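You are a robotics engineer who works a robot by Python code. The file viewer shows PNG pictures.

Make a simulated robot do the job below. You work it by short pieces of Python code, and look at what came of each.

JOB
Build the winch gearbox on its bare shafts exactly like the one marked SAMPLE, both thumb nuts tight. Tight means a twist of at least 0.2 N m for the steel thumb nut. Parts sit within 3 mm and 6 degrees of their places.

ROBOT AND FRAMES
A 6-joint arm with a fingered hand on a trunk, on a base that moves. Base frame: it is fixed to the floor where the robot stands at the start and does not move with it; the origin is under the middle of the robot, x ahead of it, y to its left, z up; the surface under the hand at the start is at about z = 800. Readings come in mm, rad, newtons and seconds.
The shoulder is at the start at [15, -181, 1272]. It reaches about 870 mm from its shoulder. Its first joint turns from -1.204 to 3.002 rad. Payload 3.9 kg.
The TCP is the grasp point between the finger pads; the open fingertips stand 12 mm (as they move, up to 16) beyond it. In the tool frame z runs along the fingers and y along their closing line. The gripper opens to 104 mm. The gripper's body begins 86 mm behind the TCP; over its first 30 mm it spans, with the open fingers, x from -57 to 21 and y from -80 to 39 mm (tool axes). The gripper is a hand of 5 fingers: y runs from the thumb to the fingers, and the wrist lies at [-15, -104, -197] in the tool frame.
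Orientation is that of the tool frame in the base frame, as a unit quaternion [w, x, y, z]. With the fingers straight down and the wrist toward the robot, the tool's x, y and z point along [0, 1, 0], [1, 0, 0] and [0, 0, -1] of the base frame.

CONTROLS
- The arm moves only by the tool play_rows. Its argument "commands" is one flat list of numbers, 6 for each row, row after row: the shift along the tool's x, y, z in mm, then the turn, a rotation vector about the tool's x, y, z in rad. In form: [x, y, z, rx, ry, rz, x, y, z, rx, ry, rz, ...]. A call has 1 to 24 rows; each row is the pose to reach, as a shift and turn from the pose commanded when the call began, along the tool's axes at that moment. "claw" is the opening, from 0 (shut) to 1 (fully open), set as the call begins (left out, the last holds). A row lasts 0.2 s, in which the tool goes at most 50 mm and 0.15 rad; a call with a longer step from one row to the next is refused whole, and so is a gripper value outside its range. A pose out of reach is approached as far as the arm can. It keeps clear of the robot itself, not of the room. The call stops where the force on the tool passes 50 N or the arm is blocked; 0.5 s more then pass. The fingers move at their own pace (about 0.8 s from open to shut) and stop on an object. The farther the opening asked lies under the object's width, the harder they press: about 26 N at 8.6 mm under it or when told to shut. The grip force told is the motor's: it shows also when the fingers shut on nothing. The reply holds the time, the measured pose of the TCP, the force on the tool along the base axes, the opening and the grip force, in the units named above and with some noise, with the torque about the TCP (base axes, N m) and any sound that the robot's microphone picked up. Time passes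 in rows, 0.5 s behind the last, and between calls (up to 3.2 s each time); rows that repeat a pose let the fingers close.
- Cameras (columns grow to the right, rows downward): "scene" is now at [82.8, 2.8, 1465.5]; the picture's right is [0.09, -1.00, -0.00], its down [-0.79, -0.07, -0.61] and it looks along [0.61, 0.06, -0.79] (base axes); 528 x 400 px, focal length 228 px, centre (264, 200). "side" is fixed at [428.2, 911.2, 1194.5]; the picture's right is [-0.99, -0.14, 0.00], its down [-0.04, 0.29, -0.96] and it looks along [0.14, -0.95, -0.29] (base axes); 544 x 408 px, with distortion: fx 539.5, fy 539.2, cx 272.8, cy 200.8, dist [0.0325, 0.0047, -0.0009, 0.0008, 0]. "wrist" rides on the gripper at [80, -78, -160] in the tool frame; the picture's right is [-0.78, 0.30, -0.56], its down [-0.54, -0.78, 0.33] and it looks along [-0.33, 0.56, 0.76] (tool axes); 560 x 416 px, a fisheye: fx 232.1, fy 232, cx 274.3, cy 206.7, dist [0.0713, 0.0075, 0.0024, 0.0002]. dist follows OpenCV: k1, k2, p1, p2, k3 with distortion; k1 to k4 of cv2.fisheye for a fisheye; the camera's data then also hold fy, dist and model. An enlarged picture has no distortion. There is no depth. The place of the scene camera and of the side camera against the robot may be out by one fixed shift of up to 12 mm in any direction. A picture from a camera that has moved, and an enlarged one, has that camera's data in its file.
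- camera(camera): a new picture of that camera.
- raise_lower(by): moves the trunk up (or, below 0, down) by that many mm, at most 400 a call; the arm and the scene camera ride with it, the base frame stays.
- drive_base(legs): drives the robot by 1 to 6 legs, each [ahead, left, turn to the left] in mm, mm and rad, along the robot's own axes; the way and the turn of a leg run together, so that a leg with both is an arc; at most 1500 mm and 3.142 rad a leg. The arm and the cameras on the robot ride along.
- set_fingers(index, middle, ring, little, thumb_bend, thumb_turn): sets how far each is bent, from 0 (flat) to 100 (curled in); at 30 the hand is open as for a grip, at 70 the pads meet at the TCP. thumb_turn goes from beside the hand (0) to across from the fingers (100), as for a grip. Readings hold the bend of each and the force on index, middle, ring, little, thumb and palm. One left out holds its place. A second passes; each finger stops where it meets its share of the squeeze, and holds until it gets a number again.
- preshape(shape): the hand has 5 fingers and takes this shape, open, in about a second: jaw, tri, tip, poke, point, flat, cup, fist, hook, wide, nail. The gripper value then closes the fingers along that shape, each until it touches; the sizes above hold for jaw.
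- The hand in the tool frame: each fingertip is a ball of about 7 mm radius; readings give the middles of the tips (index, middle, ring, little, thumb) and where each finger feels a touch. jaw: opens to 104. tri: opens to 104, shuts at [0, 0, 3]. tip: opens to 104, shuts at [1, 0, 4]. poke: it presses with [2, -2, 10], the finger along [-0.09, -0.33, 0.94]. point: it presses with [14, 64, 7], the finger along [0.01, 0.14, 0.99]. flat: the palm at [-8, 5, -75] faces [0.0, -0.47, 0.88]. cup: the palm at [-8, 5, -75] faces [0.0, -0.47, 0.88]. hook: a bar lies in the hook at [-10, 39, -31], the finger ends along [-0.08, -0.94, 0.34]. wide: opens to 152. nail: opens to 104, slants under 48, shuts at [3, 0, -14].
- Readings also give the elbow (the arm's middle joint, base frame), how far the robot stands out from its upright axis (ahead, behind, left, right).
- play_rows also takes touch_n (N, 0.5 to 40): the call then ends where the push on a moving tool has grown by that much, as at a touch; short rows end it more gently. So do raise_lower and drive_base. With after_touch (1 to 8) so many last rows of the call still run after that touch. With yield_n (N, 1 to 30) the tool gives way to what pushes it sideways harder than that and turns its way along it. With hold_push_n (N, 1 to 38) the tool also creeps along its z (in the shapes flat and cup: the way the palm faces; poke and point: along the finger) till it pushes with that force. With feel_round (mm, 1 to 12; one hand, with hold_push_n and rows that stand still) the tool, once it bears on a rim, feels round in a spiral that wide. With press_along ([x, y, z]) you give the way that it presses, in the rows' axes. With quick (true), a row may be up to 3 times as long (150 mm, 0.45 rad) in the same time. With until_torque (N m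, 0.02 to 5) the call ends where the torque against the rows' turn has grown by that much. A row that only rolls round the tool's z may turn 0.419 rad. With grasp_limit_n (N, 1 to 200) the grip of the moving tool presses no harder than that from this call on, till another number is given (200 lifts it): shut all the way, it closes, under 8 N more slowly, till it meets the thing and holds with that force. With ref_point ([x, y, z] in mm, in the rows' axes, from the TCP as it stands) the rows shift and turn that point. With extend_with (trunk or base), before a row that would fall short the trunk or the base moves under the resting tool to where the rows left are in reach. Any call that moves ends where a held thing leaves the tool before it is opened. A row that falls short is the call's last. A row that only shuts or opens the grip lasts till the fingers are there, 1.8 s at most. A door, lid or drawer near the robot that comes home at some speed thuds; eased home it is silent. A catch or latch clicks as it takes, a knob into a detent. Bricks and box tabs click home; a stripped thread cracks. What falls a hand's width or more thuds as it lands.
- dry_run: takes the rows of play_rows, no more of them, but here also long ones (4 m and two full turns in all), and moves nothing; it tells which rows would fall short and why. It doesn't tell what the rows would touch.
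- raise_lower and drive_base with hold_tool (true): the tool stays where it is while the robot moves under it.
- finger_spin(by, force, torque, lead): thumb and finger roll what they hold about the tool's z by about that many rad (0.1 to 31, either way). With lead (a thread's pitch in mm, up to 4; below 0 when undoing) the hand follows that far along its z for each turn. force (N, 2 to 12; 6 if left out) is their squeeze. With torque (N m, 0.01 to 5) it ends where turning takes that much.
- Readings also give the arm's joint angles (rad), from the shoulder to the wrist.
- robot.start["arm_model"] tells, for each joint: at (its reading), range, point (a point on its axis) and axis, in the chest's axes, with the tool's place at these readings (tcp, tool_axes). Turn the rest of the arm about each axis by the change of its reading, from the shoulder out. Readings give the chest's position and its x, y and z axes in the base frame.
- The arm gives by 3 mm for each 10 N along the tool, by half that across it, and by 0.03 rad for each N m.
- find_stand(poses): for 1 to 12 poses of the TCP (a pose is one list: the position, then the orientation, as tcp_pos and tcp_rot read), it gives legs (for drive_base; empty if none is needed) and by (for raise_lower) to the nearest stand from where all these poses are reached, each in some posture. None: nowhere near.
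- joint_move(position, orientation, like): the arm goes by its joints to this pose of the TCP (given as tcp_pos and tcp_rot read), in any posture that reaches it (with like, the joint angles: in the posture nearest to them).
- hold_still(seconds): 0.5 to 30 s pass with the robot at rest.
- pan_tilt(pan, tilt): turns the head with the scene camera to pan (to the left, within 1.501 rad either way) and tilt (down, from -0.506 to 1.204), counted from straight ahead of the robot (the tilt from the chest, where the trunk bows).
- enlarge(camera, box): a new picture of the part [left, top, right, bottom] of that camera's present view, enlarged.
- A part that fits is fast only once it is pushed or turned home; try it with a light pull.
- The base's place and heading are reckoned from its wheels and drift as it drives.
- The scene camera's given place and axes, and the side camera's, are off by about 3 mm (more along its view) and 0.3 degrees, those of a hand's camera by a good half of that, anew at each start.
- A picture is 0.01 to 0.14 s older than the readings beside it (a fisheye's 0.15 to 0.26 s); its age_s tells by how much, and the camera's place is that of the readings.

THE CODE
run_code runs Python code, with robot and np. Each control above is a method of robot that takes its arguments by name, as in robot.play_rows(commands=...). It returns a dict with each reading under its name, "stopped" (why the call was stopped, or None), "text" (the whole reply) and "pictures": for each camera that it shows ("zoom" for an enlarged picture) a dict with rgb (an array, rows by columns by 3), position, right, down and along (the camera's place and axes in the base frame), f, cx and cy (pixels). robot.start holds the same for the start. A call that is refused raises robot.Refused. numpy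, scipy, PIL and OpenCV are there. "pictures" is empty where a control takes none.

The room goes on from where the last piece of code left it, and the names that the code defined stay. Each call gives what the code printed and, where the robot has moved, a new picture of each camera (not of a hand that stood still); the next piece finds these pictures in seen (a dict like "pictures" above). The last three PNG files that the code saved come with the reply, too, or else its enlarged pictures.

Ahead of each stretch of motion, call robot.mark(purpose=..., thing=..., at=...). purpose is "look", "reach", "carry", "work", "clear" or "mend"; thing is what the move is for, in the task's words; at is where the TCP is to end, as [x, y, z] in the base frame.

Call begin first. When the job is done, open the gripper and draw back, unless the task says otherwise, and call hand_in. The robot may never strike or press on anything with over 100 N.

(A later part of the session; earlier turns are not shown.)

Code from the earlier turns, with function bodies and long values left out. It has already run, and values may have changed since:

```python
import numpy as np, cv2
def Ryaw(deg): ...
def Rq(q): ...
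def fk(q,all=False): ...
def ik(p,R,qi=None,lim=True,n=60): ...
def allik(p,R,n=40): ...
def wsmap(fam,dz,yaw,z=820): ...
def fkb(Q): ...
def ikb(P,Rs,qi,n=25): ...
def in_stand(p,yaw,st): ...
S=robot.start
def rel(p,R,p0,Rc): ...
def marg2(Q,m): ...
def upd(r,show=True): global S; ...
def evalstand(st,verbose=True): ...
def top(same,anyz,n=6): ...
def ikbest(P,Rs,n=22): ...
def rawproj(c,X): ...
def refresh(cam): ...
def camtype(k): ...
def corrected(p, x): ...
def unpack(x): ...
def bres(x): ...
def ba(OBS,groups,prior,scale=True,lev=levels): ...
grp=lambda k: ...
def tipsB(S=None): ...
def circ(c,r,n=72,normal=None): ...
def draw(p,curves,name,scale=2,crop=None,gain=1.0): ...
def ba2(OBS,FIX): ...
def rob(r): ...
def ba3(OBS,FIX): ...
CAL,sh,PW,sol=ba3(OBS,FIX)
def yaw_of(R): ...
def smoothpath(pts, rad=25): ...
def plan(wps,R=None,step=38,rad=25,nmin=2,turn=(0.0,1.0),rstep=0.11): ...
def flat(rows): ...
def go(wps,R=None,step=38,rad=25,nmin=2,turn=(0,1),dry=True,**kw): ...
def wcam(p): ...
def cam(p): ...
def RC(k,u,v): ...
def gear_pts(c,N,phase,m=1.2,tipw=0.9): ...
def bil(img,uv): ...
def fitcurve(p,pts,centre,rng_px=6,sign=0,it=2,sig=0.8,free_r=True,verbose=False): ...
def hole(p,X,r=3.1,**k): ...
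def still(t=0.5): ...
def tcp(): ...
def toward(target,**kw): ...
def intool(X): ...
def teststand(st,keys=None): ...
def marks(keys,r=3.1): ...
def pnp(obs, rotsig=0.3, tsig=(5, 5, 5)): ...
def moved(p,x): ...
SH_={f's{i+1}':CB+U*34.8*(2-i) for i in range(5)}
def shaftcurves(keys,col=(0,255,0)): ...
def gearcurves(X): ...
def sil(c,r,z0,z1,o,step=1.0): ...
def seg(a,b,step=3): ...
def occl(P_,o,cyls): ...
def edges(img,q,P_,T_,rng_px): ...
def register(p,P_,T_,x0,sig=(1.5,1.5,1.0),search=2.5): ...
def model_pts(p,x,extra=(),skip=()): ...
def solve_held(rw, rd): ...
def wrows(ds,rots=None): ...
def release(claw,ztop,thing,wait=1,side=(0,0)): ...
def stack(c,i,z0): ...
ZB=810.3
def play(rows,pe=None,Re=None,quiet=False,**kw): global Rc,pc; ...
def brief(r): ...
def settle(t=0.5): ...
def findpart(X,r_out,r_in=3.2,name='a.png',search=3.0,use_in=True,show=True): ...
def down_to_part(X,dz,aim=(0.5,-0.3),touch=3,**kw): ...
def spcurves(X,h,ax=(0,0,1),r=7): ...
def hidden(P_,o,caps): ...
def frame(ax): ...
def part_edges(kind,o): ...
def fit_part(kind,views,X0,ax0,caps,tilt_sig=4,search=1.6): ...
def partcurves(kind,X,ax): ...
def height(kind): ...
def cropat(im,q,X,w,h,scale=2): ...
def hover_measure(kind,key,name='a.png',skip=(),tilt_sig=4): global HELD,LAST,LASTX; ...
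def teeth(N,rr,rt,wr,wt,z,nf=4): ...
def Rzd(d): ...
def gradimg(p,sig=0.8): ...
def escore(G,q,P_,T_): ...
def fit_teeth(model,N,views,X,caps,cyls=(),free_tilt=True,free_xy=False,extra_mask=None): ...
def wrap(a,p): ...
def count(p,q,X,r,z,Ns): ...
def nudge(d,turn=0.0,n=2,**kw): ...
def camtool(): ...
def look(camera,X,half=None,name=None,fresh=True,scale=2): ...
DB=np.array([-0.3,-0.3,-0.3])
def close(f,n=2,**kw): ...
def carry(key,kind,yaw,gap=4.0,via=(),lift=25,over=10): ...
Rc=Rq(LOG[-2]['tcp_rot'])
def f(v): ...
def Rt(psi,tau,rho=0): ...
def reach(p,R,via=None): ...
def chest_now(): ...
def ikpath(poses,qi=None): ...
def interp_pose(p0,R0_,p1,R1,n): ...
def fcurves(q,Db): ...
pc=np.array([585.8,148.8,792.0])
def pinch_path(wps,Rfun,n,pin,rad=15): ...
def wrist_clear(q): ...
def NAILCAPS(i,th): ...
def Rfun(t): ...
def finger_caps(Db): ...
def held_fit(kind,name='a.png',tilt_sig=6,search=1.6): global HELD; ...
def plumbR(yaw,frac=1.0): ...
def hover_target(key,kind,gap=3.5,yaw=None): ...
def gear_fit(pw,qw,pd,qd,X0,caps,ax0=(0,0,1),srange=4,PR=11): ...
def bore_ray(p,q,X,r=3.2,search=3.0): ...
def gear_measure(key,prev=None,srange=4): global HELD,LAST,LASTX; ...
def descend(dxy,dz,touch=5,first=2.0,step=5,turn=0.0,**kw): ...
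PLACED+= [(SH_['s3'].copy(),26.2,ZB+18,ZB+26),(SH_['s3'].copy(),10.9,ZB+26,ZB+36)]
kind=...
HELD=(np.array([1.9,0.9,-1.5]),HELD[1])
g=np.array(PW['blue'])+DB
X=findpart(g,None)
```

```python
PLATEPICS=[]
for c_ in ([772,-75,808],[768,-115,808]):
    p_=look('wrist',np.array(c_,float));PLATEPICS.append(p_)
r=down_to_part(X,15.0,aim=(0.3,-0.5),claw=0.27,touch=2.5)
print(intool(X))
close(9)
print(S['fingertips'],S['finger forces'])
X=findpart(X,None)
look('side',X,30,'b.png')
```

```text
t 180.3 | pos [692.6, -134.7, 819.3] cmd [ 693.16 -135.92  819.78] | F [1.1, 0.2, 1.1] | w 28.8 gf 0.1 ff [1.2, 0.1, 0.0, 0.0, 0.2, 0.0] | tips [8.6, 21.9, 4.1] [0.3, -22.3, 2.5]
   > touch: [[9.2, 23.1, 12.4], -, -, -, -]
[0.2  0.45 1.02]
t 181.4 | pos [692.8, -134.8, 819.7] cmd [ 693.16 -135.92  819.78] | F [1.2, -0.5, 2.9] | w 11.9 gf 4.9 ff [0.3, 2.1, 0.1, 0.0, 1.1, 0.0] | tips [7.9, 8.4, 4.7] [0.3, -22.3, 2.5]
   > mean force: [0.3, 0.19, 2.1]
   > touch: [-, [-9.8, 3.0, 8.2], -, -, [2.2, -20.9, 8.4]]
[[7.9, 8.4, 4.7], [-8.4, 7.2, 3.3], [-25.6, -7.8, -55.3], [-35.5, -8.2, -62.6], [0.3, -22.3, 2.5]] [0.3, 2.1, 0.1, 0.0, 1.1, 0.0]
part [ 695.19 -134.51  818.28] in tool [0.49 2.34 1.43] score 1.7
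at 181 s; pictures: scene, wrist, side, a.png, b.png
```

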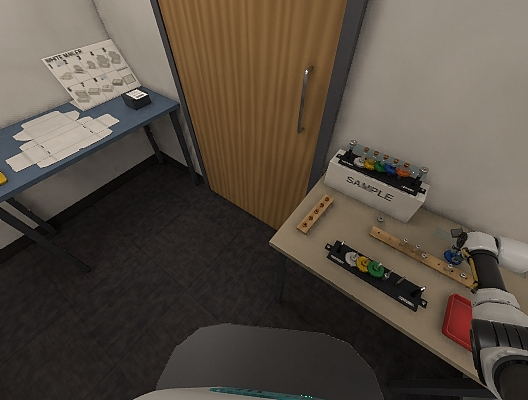

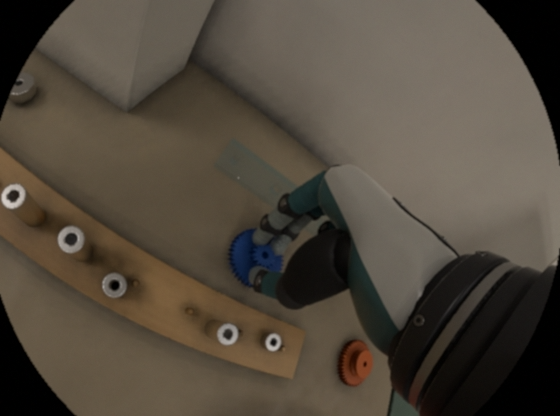

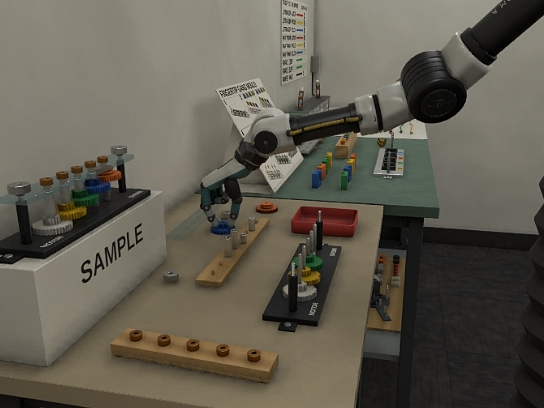

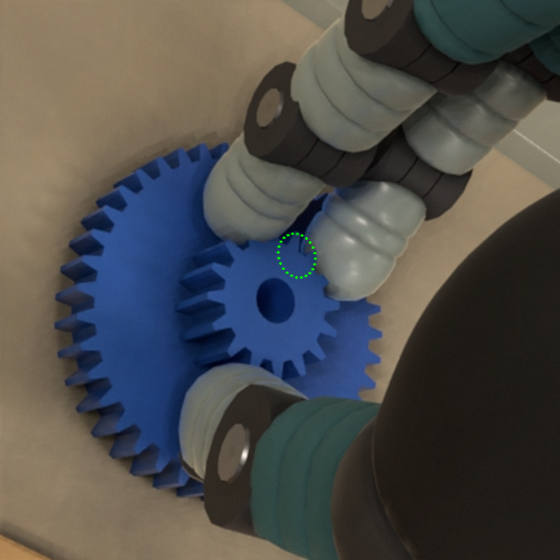

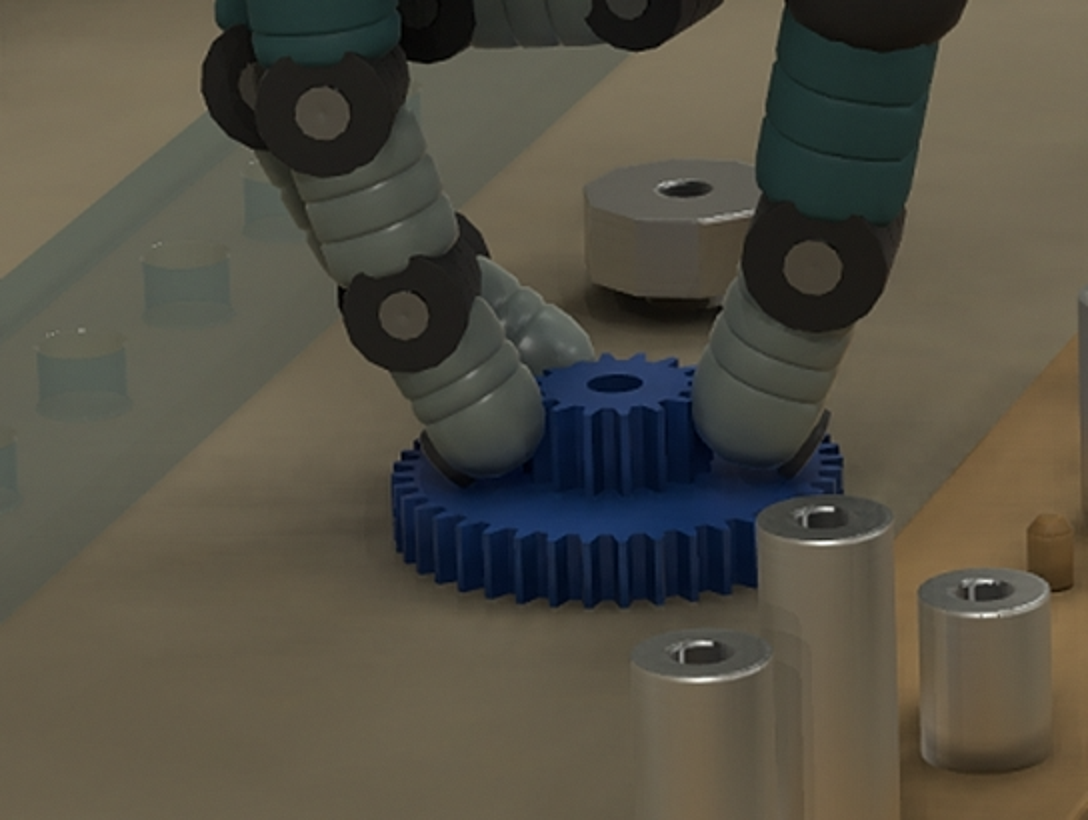

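```python
r=play(wrows([[0,0,1.0],[0,0,1.6],[0,0,1.6]]),claw=0,grasp_limit_n=9)
print(S['fingertips'],S['finger forces'])
X=findpart(tcp()+Rq(S['tcp_rot'])@np.array([0,-3,0])*1+[0,0,818.28-tcp()[2]],None,search=4)
look('side',X,30,'b.png')
```

```text
t 182.5 | pos [693.7, -135.8, 820.4] cmd [ 693.16 -135.92  821.38] | F [0.2, 0.0, 1.0] | w 8.7 gf 9.0 ff [5.8, 3.5, 0.0, 0.0, 8.6, 0.0] | tips [9.2, 6.4, 3.5] [0.0, -19.8, 2.8]
   > touch: [[7.1, 4.0, 5.0], [-4.8, 2.3, 3.2], -, -, [0.6, -14.6, 3.3]]
[[9.2, 6.4, 3.5], [-9.5, 6.0, 2.9], [-24.7, -6.3, -63.7], [-35.8, -6.7, -69.8], [0.0, -19.8, 2.8]] [5.8, 3.5, 0.0, 0.0, 8.6, 0.0]
part [ 688.24 -134.3   818.27] in tool [ 1.02 -5.58  2.12] score 4.22
at 183 s; pictures: scene, wrist, side, a.png, b.png
```

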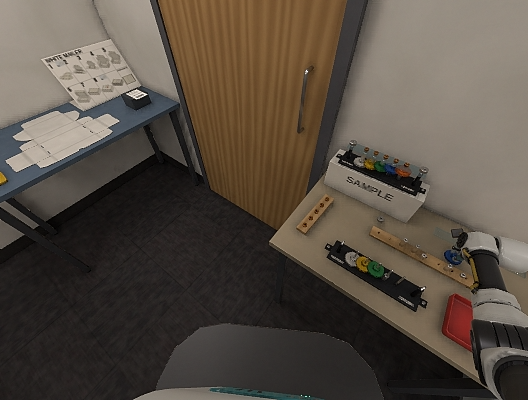

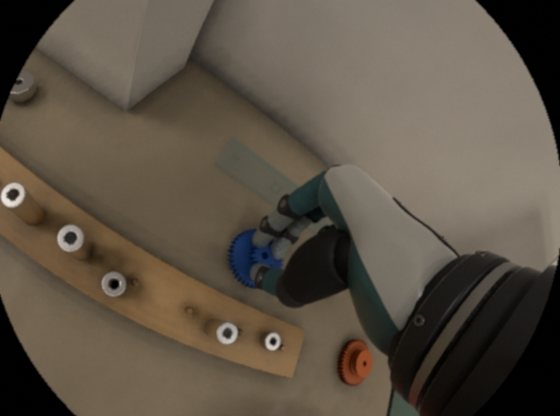

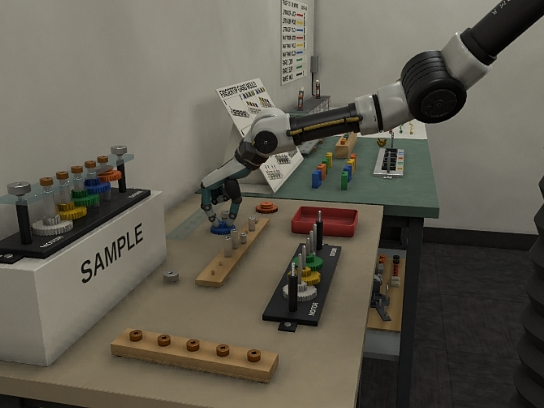

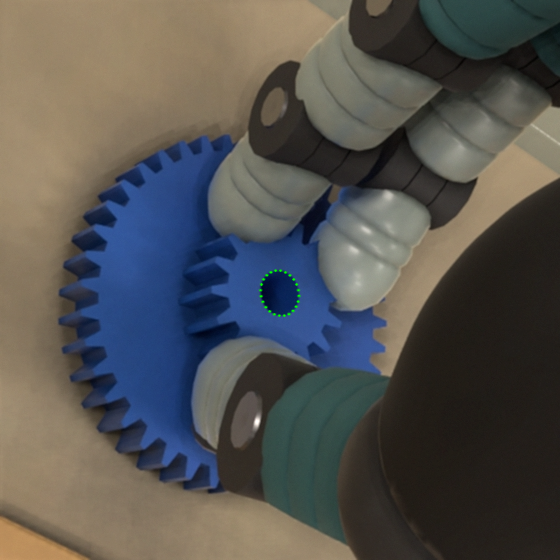

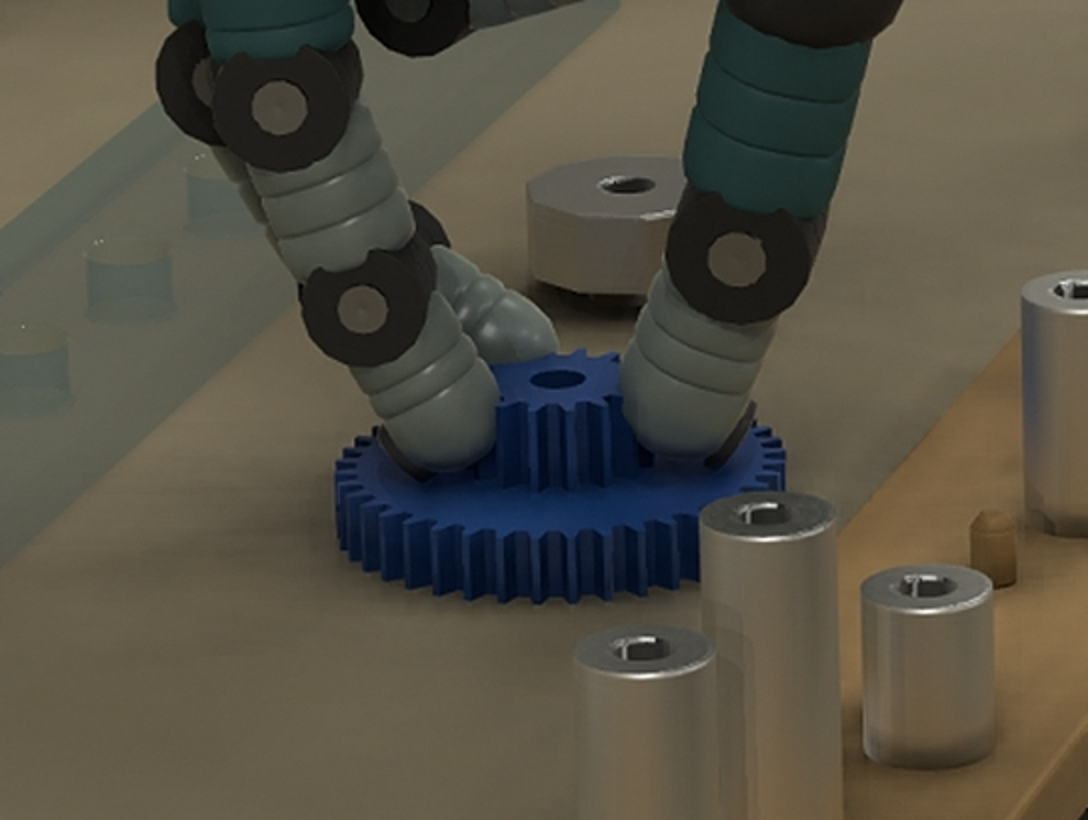

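```python
HELD=(np.array([0.6,-4.8,2.0]),np.array([0,0,-1.0]))
kind=('gear',);PIN_R=11
LASTX=np.array([-1.4,-1.2,0.8,0,0,0.]);CMDOFF=np.array([0.2,0.8,0.0])
robot.mark(purpose='carry',thing='blue gear',at=[492.0,55.0,857.0])
r=carry('s4',kind,38,gap=4.5,over=7,lift=25,via=[[640,-85,900]])
print(S['finger forces'],S['fingertips'])
e,turn=gear_measure('s4','s3')
```

```text
t 185.8 | pos [489.1, 53.9, 902.5] cmd [492.37  53.48 902.45] | F [-0.8, 1.7, 0.2] | w 7.6 gf 9.3 ff [6.2, 4.2, 0.0, 0.0, 8.4, 0.0] | tips [7.9, 5.6, 5.2] [0.2, -18.5, 2.4]
   > touch: [[5.6, 1.6, 4.2], [-5.5, 3.0, 4.9], -, -, [0.4, -13.9, 3.2]]
[6.2, 4.2, 0.1, 0.0, 8.4, 0.1] [[7.9, 5.6, 5.2], [-9.1, 6.7, 3.6], [-25.9, -5.4, -64.7], [-37.0, -6.4, -71.7], [0.2, -18.5, 2.4]]
gear fit [np.float64(15.65), np.float64(15.65), np.float64(15.65), np.float64(15.65), np.float64(15.65), np.float64(15.28)] [-2.35  0.53  1.9  -0.27  0.32 -0.22 -0.71]
reg [-3.09 -1.38 -0.37] inl 0.96/131 in tool [ 0.94 -5.76  1.77] side-wrist [-0.14  0.    0.  ]
wheel phase -2.35 tilt [0.53 1.9 ] | BOTTOM off [-2.47 -0.92  5.73]
pinion phase 0.91 [0.1  0.19 0.  ] score 3.71 | TURN (deg, about up) -0.98
at 186 s; pictures: scene, wrist, side, a.png
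```

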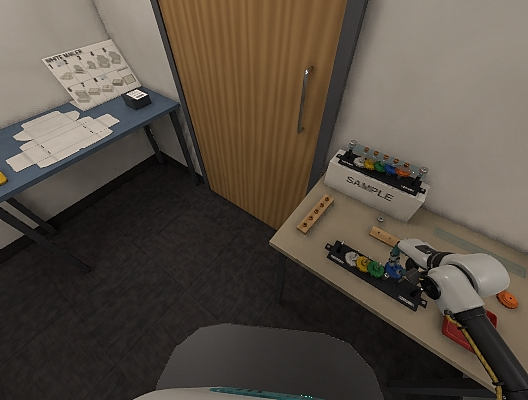

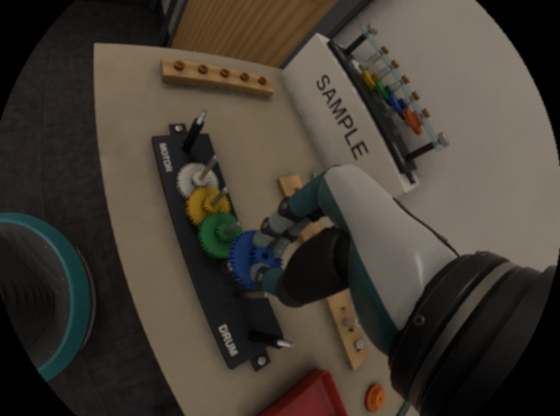

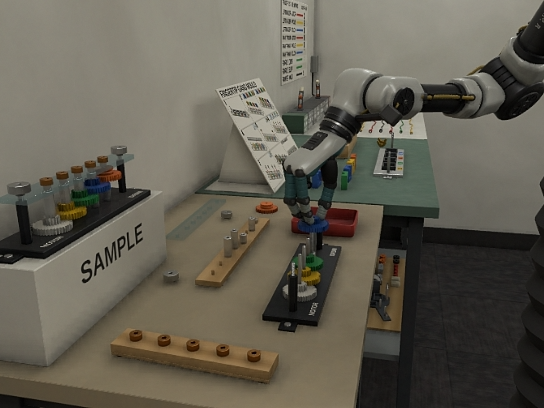

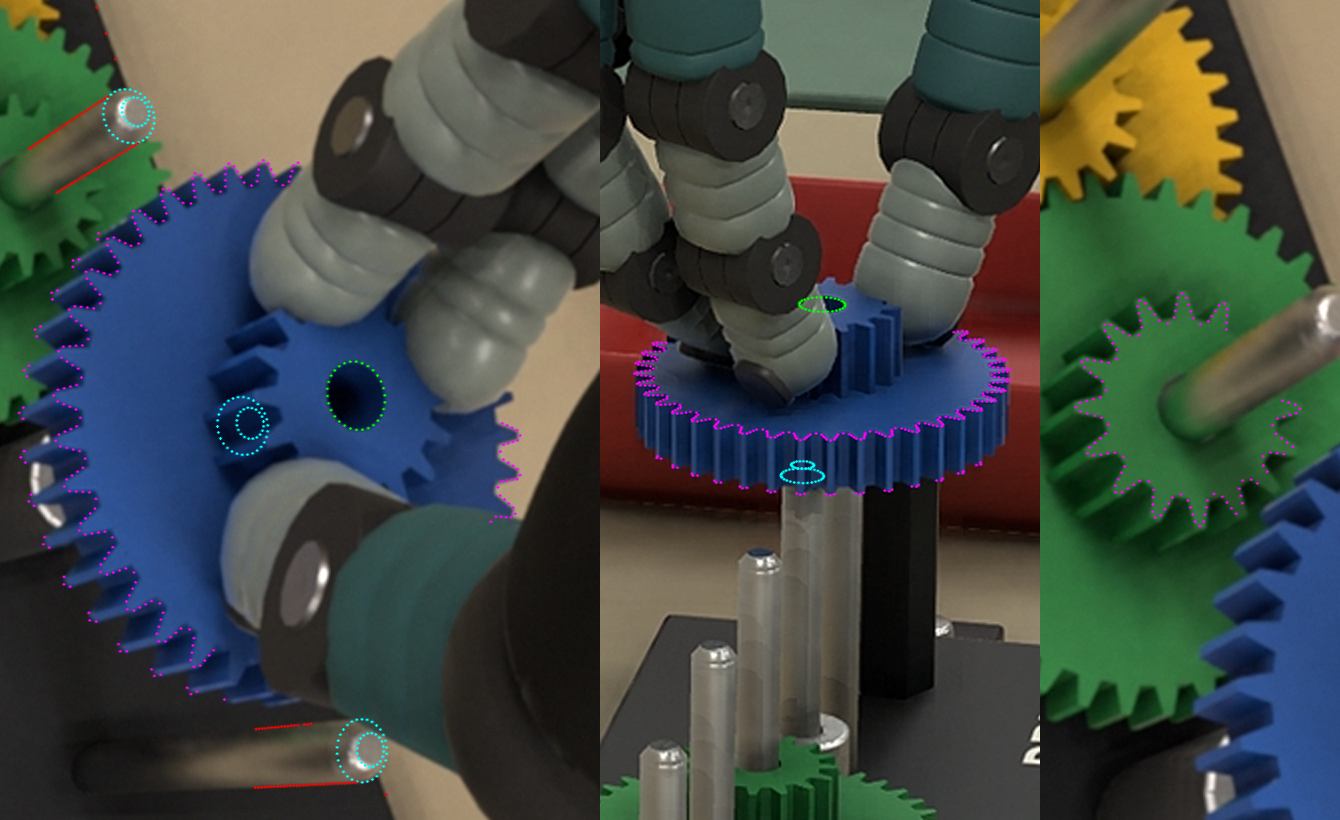

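```python
nudge([-e[0]*0.85,-e[1]*0.85,-3.0],turn)
e,turn=gear_measure('s4','s3',srange=1.6)
```

```text
asked [ 2.1   0.78 -3.  ] reading moved [ 5.6  0.5 -1.9] dq [ 17. -29. -21. -19.  -9.  -4.] ff [6.2, 4.2, 0.0, 0.1, 8.3, 0.1] F [0.08, -0.01, -0.23]
gear fit [np.float64(15.45), np.float64(15.45), np.float64(15.45), np.float64(15.45), np.float64(15.44), np.float64(13.86)] [-3.45  0.54  1.77  0.27  0.2  -0.24 -1.7 ]
reg [-1.18 -1.37  1.8 ] inl 0.96/149 in tool [ 0.82 -5.7   1.99] side-wrist [-0.34  0.    0.  ]
wheel phase -3.45 tilt [0.55 1.78] | BOTTOM off [ 1.18 -0.35  1.43]
pinion phase 0.95 [0.14 0.14 0.  ] score 3.49 | TURN (deg, about up) 0.11
at 188 s; pictures: scene, wrist, side, a.png
```

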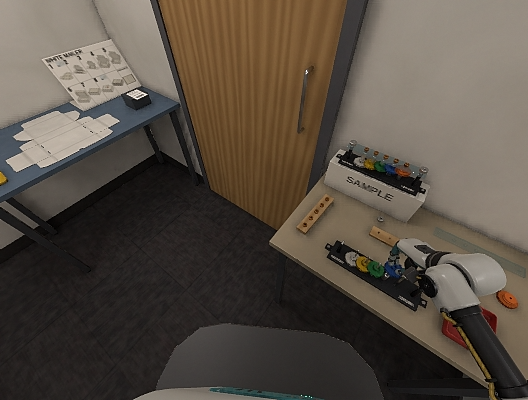

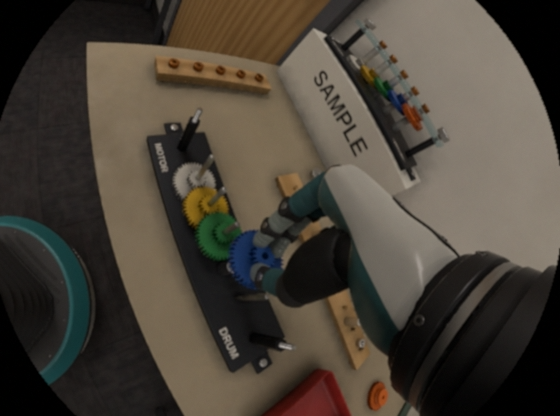

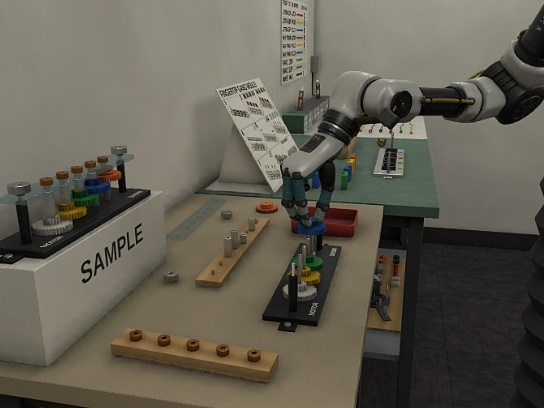

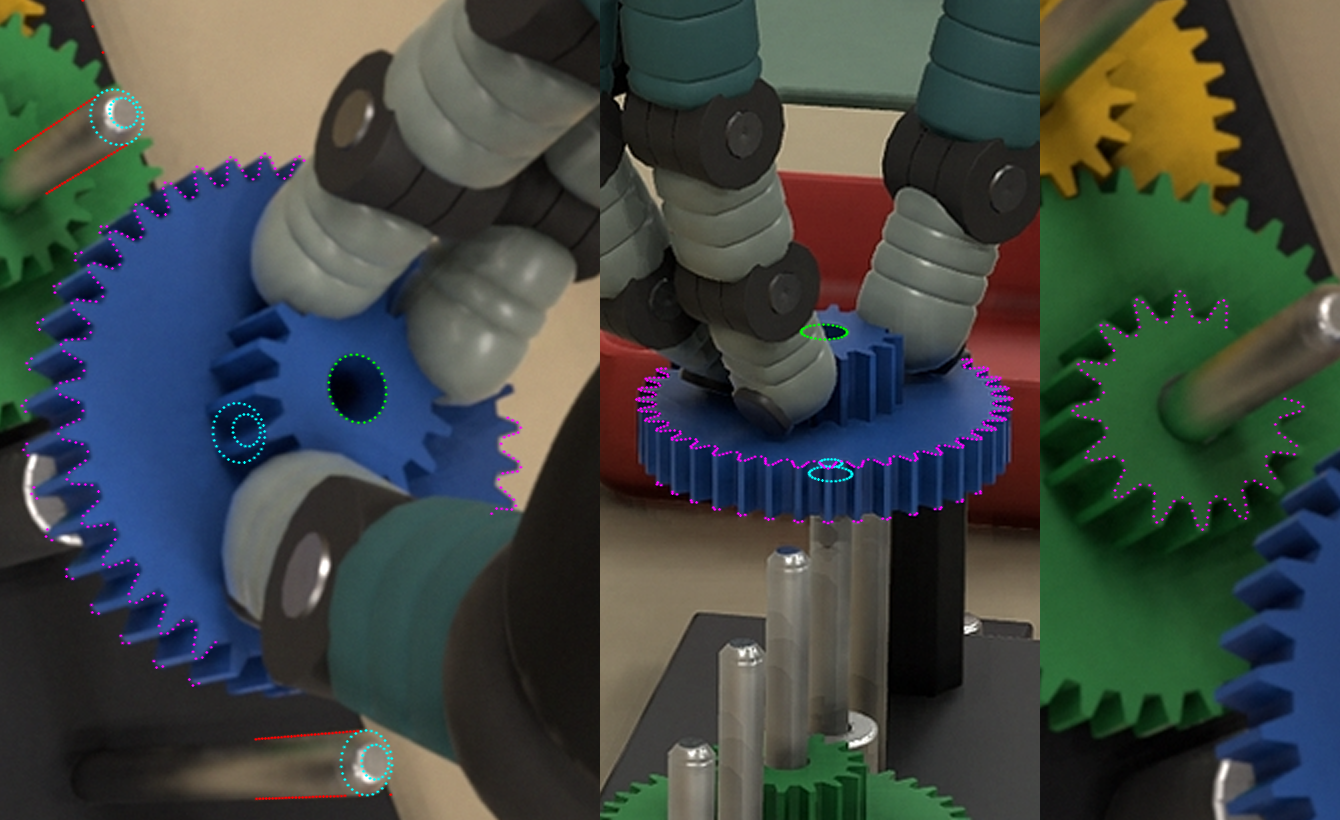

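```python
z0=pc[2];dz=e[2]+877.15-(ZB+27)+0.8
r=descend([-0.8,0.25],dz,touch=4,first=1.2)
print('went',z0-pc[2],'of',dz)
settle();print(S['mean force'],S['finger forces'])
look('wrist',tcp()-[0,0,10],60,'a.png',scale=2)
look('side',tcp()-[0,0,10],40,'b.png')
```

```text
t 191.1 | pos [494.2, 54.7, 857.2] cmd [493.67  54.52 857.37] | F [-1.5, -1.4, 1.0] | w 8.5 gf 6.7 ff [4.2, 2.2, 0.0, 0.0, 8.0, 0.0] | tips [8.6, 5.1, 4.5] [-0.7, -20.0, 2.9]
   > touch: [[5.2, 1.7, 3.3], [-5.0, 1.7, 3.5], -, -, [-1.1, -16.2, 4.9]]
went 42.07993600598229 of 42.07993600598222
[-1.23, -1.73, 1.15] [4.2, 2.8, 0.1, 0.1, 7.6, 0.1]
at 192 s; pictures: scene, wrist, side, a.png, b.png
```

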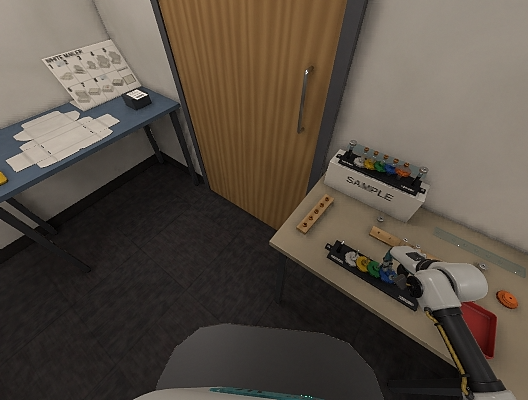

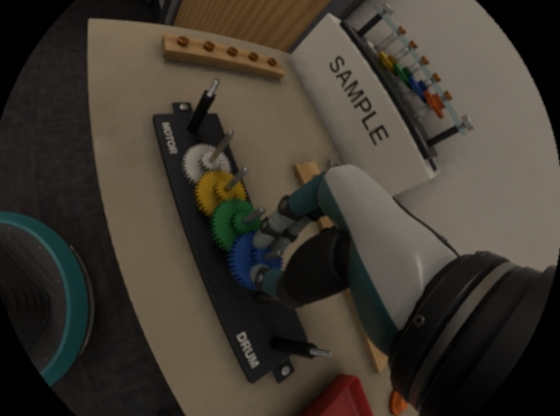

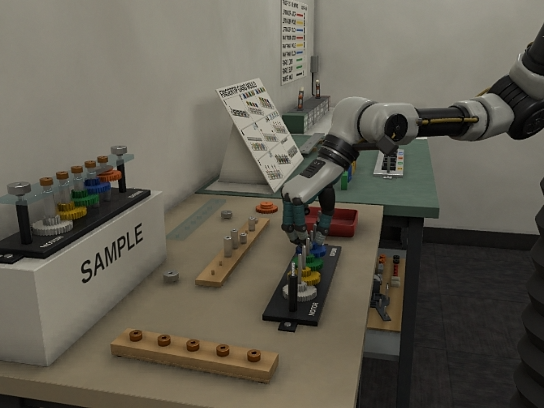

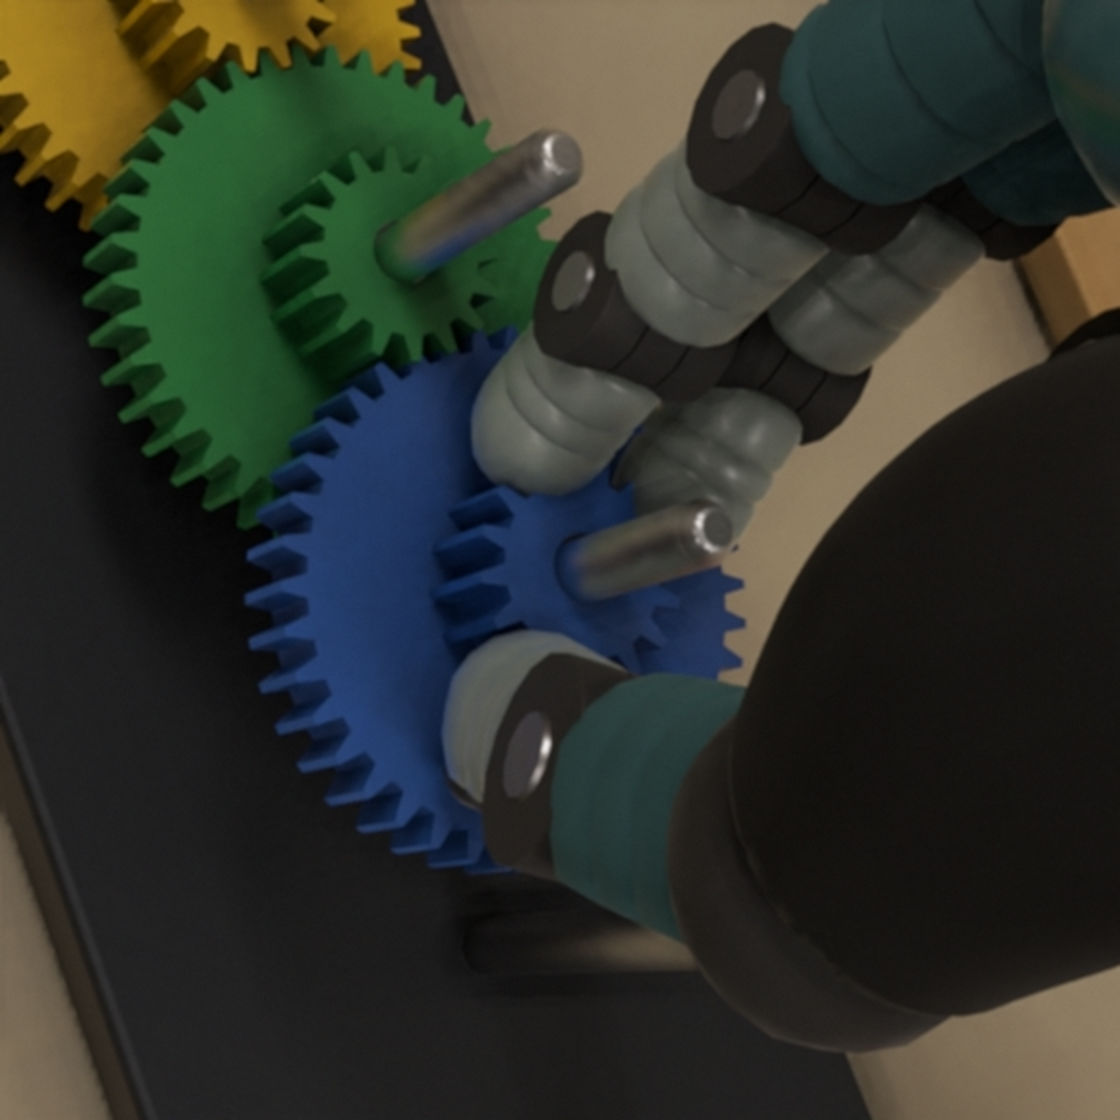

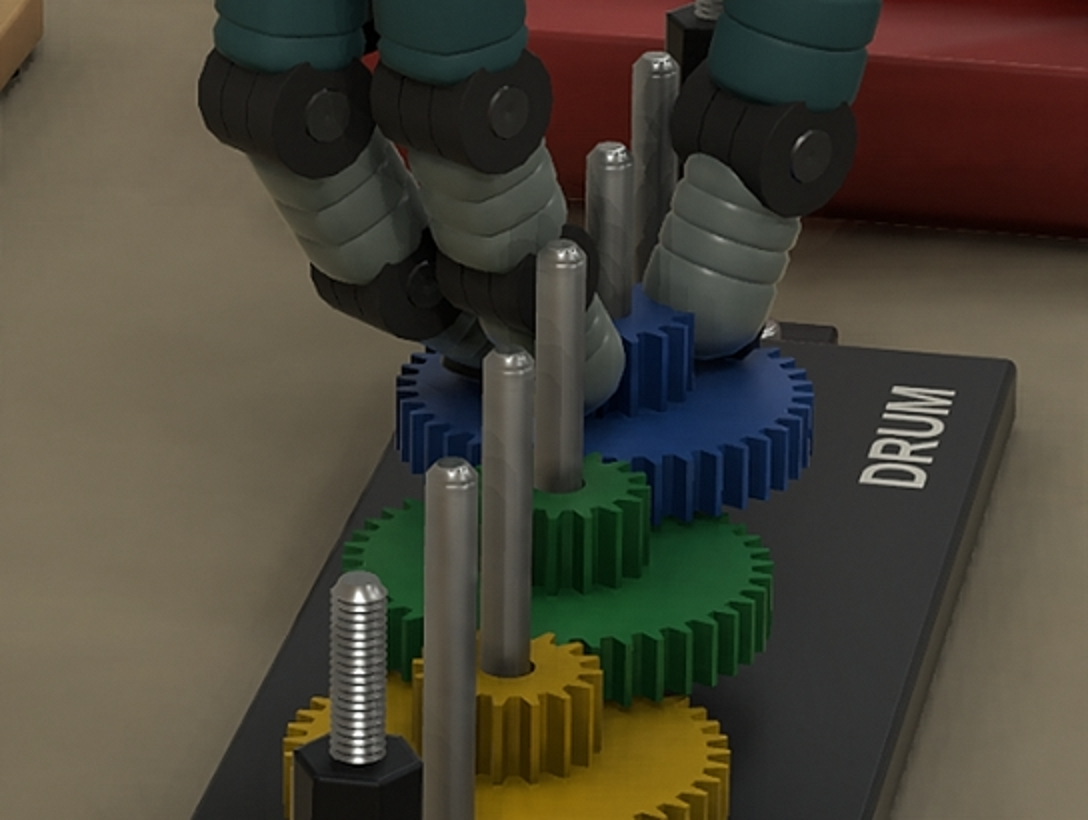

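```python
r=release(0.27,897,'blue gear')
PLACED+= [(SH_['s4'].copy(),26.2,ZB+27,ZB+35),(SH_['s4'].copy(),10.9,ZB+35,ZB+45)]
g=np.array(PW['sp3'])+DB
robot.mark(purpose='reach',thing='36 mm spacer',at=[float(g[0]),float(g[1]),float(g[2]-10)])
r=go([[pc[0]+60,pc[1]-22,899],[g[0]-12,g[1]+5,892],[g[0],g[1],g[2]+28],[g[0],g[1],g[2]+17]],R=22,rad=24,step=34,turn=(0.15,0.9))
settle()
X=findpart(g,7)
look('scene',SH_['s4']-[0,0,35],25,'b.png')
for yw in (38,30,22):
    print(yw,[reach(np.r_[SH_['s5'][:2],z],Ryaw(yw)) for z in (914,907,868)])
```

```text
t 193.3 | pos [495.1, 52.3, 896.3] cmd [493.67  54.52 897.  ] | F [-0.2, 0.1, -0.1] | w 28.5 gf 0.1 ff [0.0, 0.1, 0.0, 0.0, 0.0, 0.0] | tips [9.0, 21.4, 3.8] [-0.2, -22.1, 3.3]
t 195.4 | pos [636.5, -7.8, 864.5] cmd [636.5  -10.63 865.38] | F [-0.5, 0.0, 0.6] | w 28.5 gf 0.0 ff [0.1, 0.1, 0.0, 0.1, 0.0, 0.0] | tips [9.0, 21.4, 3.8] [-0.2, -22.1, 3.3]
part [636.04 -11.42 848.38] in tool [-3.03 -2.2  16.31] score 4.29
38 ['ok', 'ok', 'ok']
30 ['ok', 'ok', 'ok']
22 ['ok', 'ok', 'ok']
at 196 s; pictures: scene, wrist, side, a.png, b.png
```

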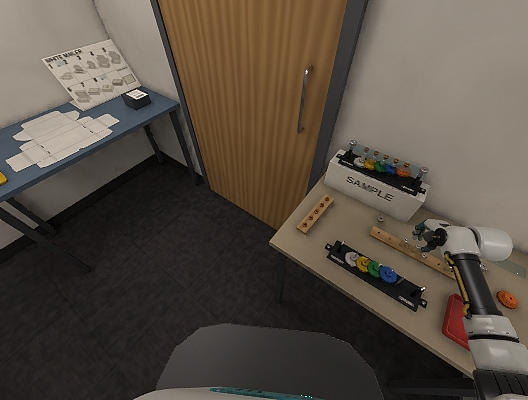

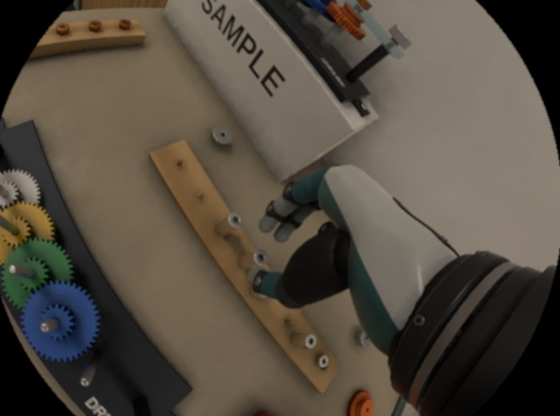

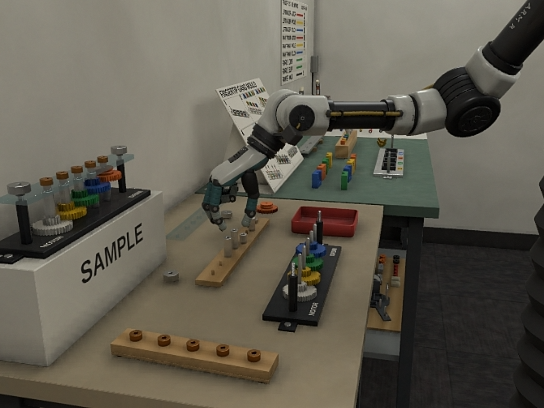

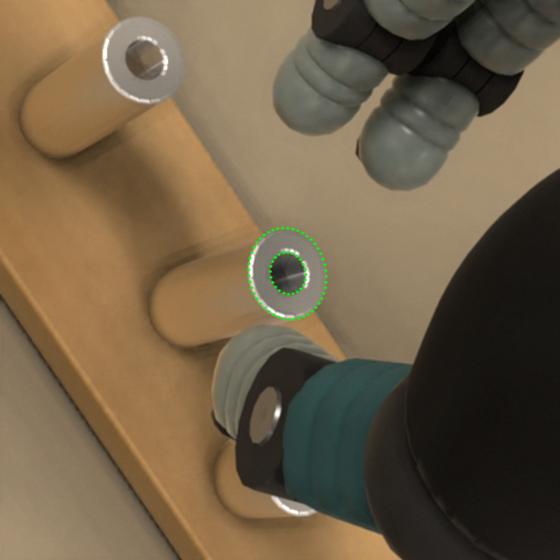

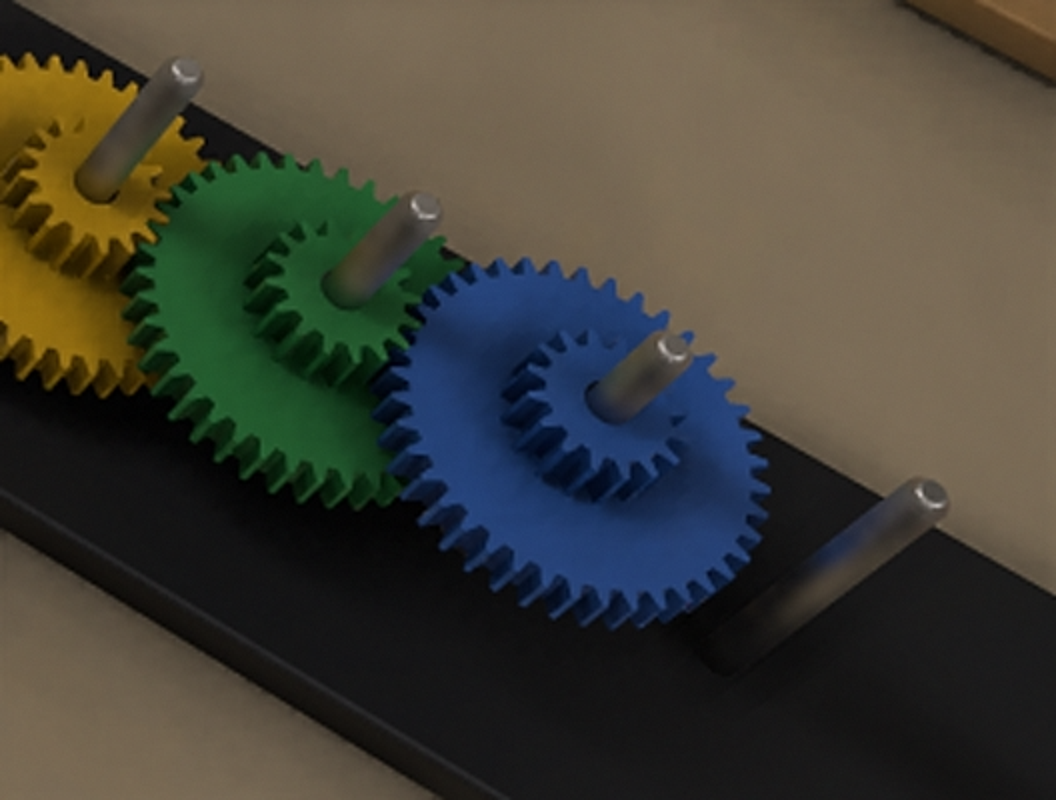

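```python
r=down_to_part(X,23.0,aim=(1.0,0.0),claw=0.21,touch=2.5)
settle();X=findpart(X,7)
```

```text
t 198.7 | pos [636.1, -14.7, 841.0] cmd [635.97 -15.19 842.38] | F [0.4, -0.1, -0.6] | w 21.2 gf 0.0 ff [0.0, 0.1, 0.1, 0.1, 0.0, 0.0] | tips [7.5, 18.8, 3.1] [0.3, -19.4, 3.7]
part [634.79 -11.63 848.38] in tool [ 3.5   0.35 -7.28] score 4.07
at 199 s; pictures: scene, wrist, side, a.png
```

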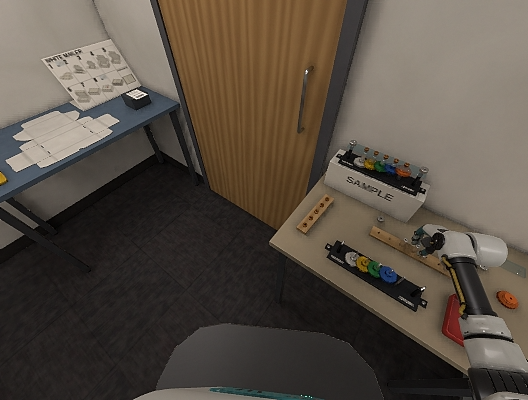

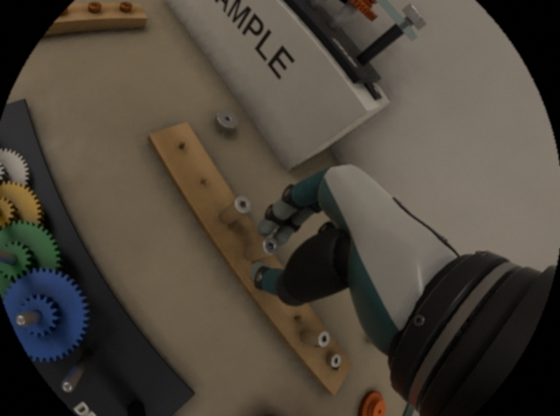

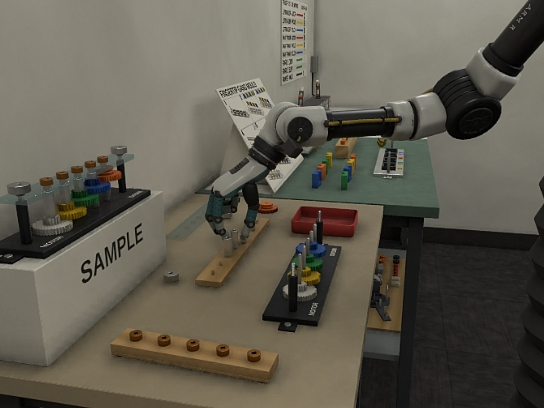

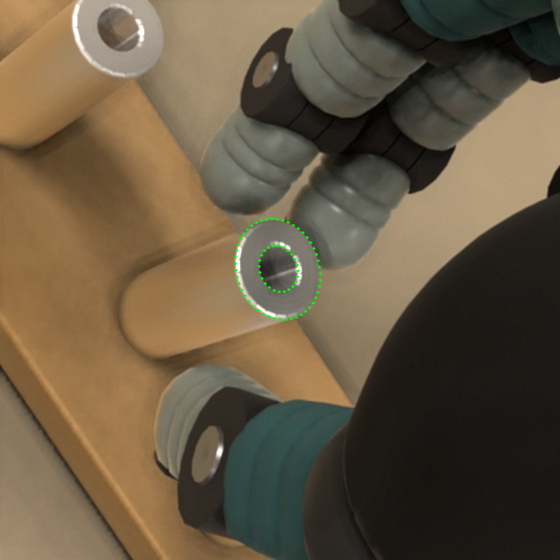

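```python
TRUEOFF=np.array([1.45,1.8,-0.35])
r=play([[1.5,0.1,0,0,0,0],[2.3,0.2,0,0,0,0]],quiet=True)
ok=close(8);print(ok,S['fingertips'])
kind=('spacer',36)
if min(S['finger forces'][0],S['finger forces'][1],S['finger forces'][4])>1.0:
    robot.mark(purpose='carry',thing='36 mm spacer',at=[486.6,18.3,868.0])
    r=play(wrows([[0,0,3],[0,0,7],[0,0,12],[0,0,18],[0,0,24]]),touch_n=5);settle();print(S['finger forces'])
    HELD=(np.array([1.6,0.5,-7.0]),np.array([0,0,-1.0]));LASTX=np.r_[tcp()-(pc+TRUEOFF),0,0,0];print(LASTX)
    held_fit(kind,search=2.5)
```

```text
t 201.2 | pos [636.0, -12.5, 843.1] cmd [635.29 -12.98 842.38] | F [0.4, 0.7, 0.2] | w 4.0 gf 7.6 ff [4.5, 4.2, 0.1, 0.0, 7.0, 0.0] | tips [8.9, 9.4, 4.9] [0.1, -9.7, 3.1]
   > mean force: [0.14, 0.37, -0.09]
   > touch: [[4.7, 5.2, 5.0], [-5.2, 4.3, 3.9], -, -, [0.3, -4.4, 2.9]]
True [[8.9, 9.4, 4.9], [-9.3, 8.9, 3.8], [-25.4, -7.2, -58.9], [-36.0, -8.6, -64.2], [0.1, -9.7, 3.1]]
t 202.8 | pos [635.7, -12.0, 865.6] cmd [635.29 -12.98 866.38] | F [0.4, 0.3, 0.3] | w 3.3 gf 7.7 ff [5.2, 4.3, 0.1, 0.0, 7.4, 0.0] | tips [8.6, 8.1, 5.1] [0.3, -11.5, 3.3]
   > touch: [[5.3, 4.8, 3.7], [-5.4, 4.6, 4.4], -, -, [-0.5, -4.5, 2.2]]
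[5.2, 4.3, 0.1, 0.0, 7.4, 0.0]
[-0.74 -0.82 -0.23  0.    0.    0.  ]
slide 0.79 inl ['0.68/101', '0.79/111'] | tilt deg [ 0.59 -0.27] | in tool [ 0.43 -0.   -7.45] [-0.5  0.6]
at 203 s; pictures: scene, wrist, side, a.png
```

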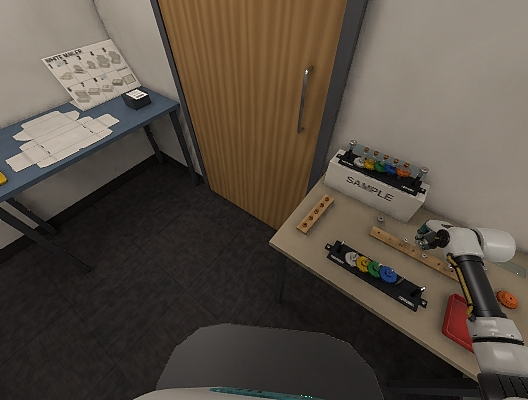

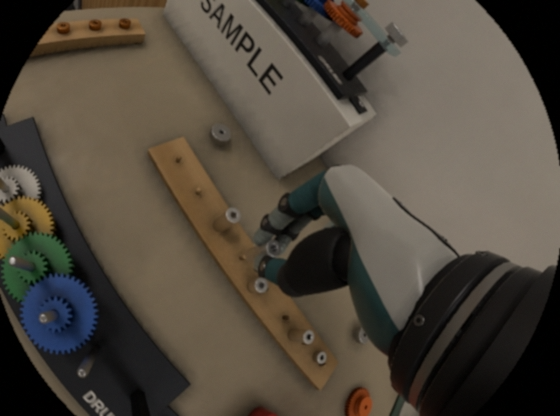

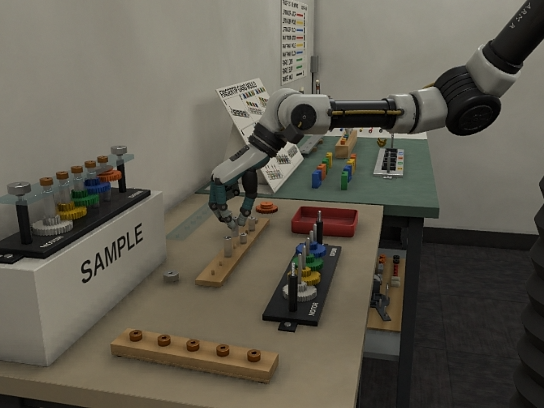

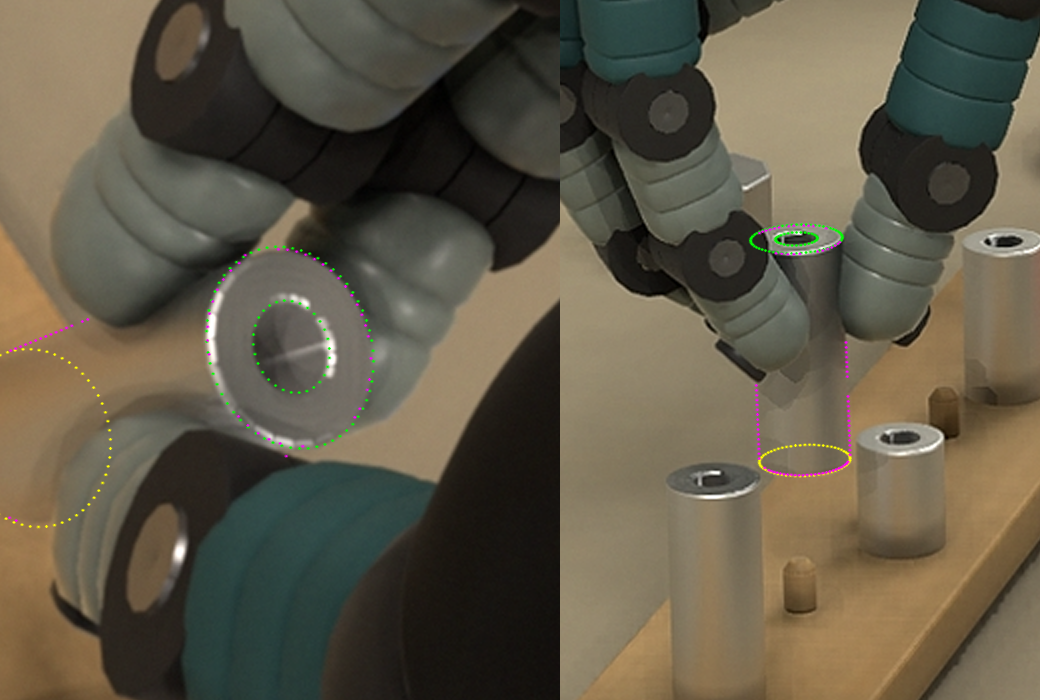

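```python
def hover_target(key,kind,gap=3.5,yaw=None):
    R=Rc if yaw is None else (Ryaw(yaw) if np.isscalar(yaw) else yaw)
    bot=R@HELD[0]-R@HELD[1]*height(kind)
    return SH_[key]+[0,0,gap]-bot-TRUEOFF
CMDOFF=np.zeros(3)
def guessX():
    global LASTX
    LASTX=np.r_[tcp()-(pc+TRUEOFF),0,0,0]
def resid(): return tcp()-LASTX[:3]-pc-TRUEOFF
r=carry('s5',kind,38,gap=3.5,over=6,lift=20)
print(S['finger forces']);guessX()
e=hover_measure(kind,'s5');print('residual',resid())
```

```text
t 205.5 | pos [484.2, 16.1, 911.4] cmd [485.9   16.19 909.55] | F [-0.4, -0.1, 0.3] | w 3.4 gf 7.6 ff [5.4, 4.5, 0.0, 0.1, 7.9, 0.0] | tips [8.6, 8.1, 5.1] [-0.1, -10.3, 3.2]
   > touch: [[5.1, 4.8, 4.3], [-5.0, 4.8, 4.0], -, -, [0.1, -5.1, 3.3]]
[5.4, 4.6, 0.1, 0.0, 7.9, 0.1]
reg [-1.94 -1.73  0.02] inl 0.83/170 | slide 0.43 inl ['0.67/99', '0.77/106'] | tilt deg [ 1.2  -0.22] | in tool [-0.08  0.49 -6.76]
bottom off shaft [-1.32 -0.75  2.95] top off [-0.56 -0.88 38.95]
residual [-1.41 -0.77  0.38]
at 206 s; pictures: scene, wrist, side, a.png
```

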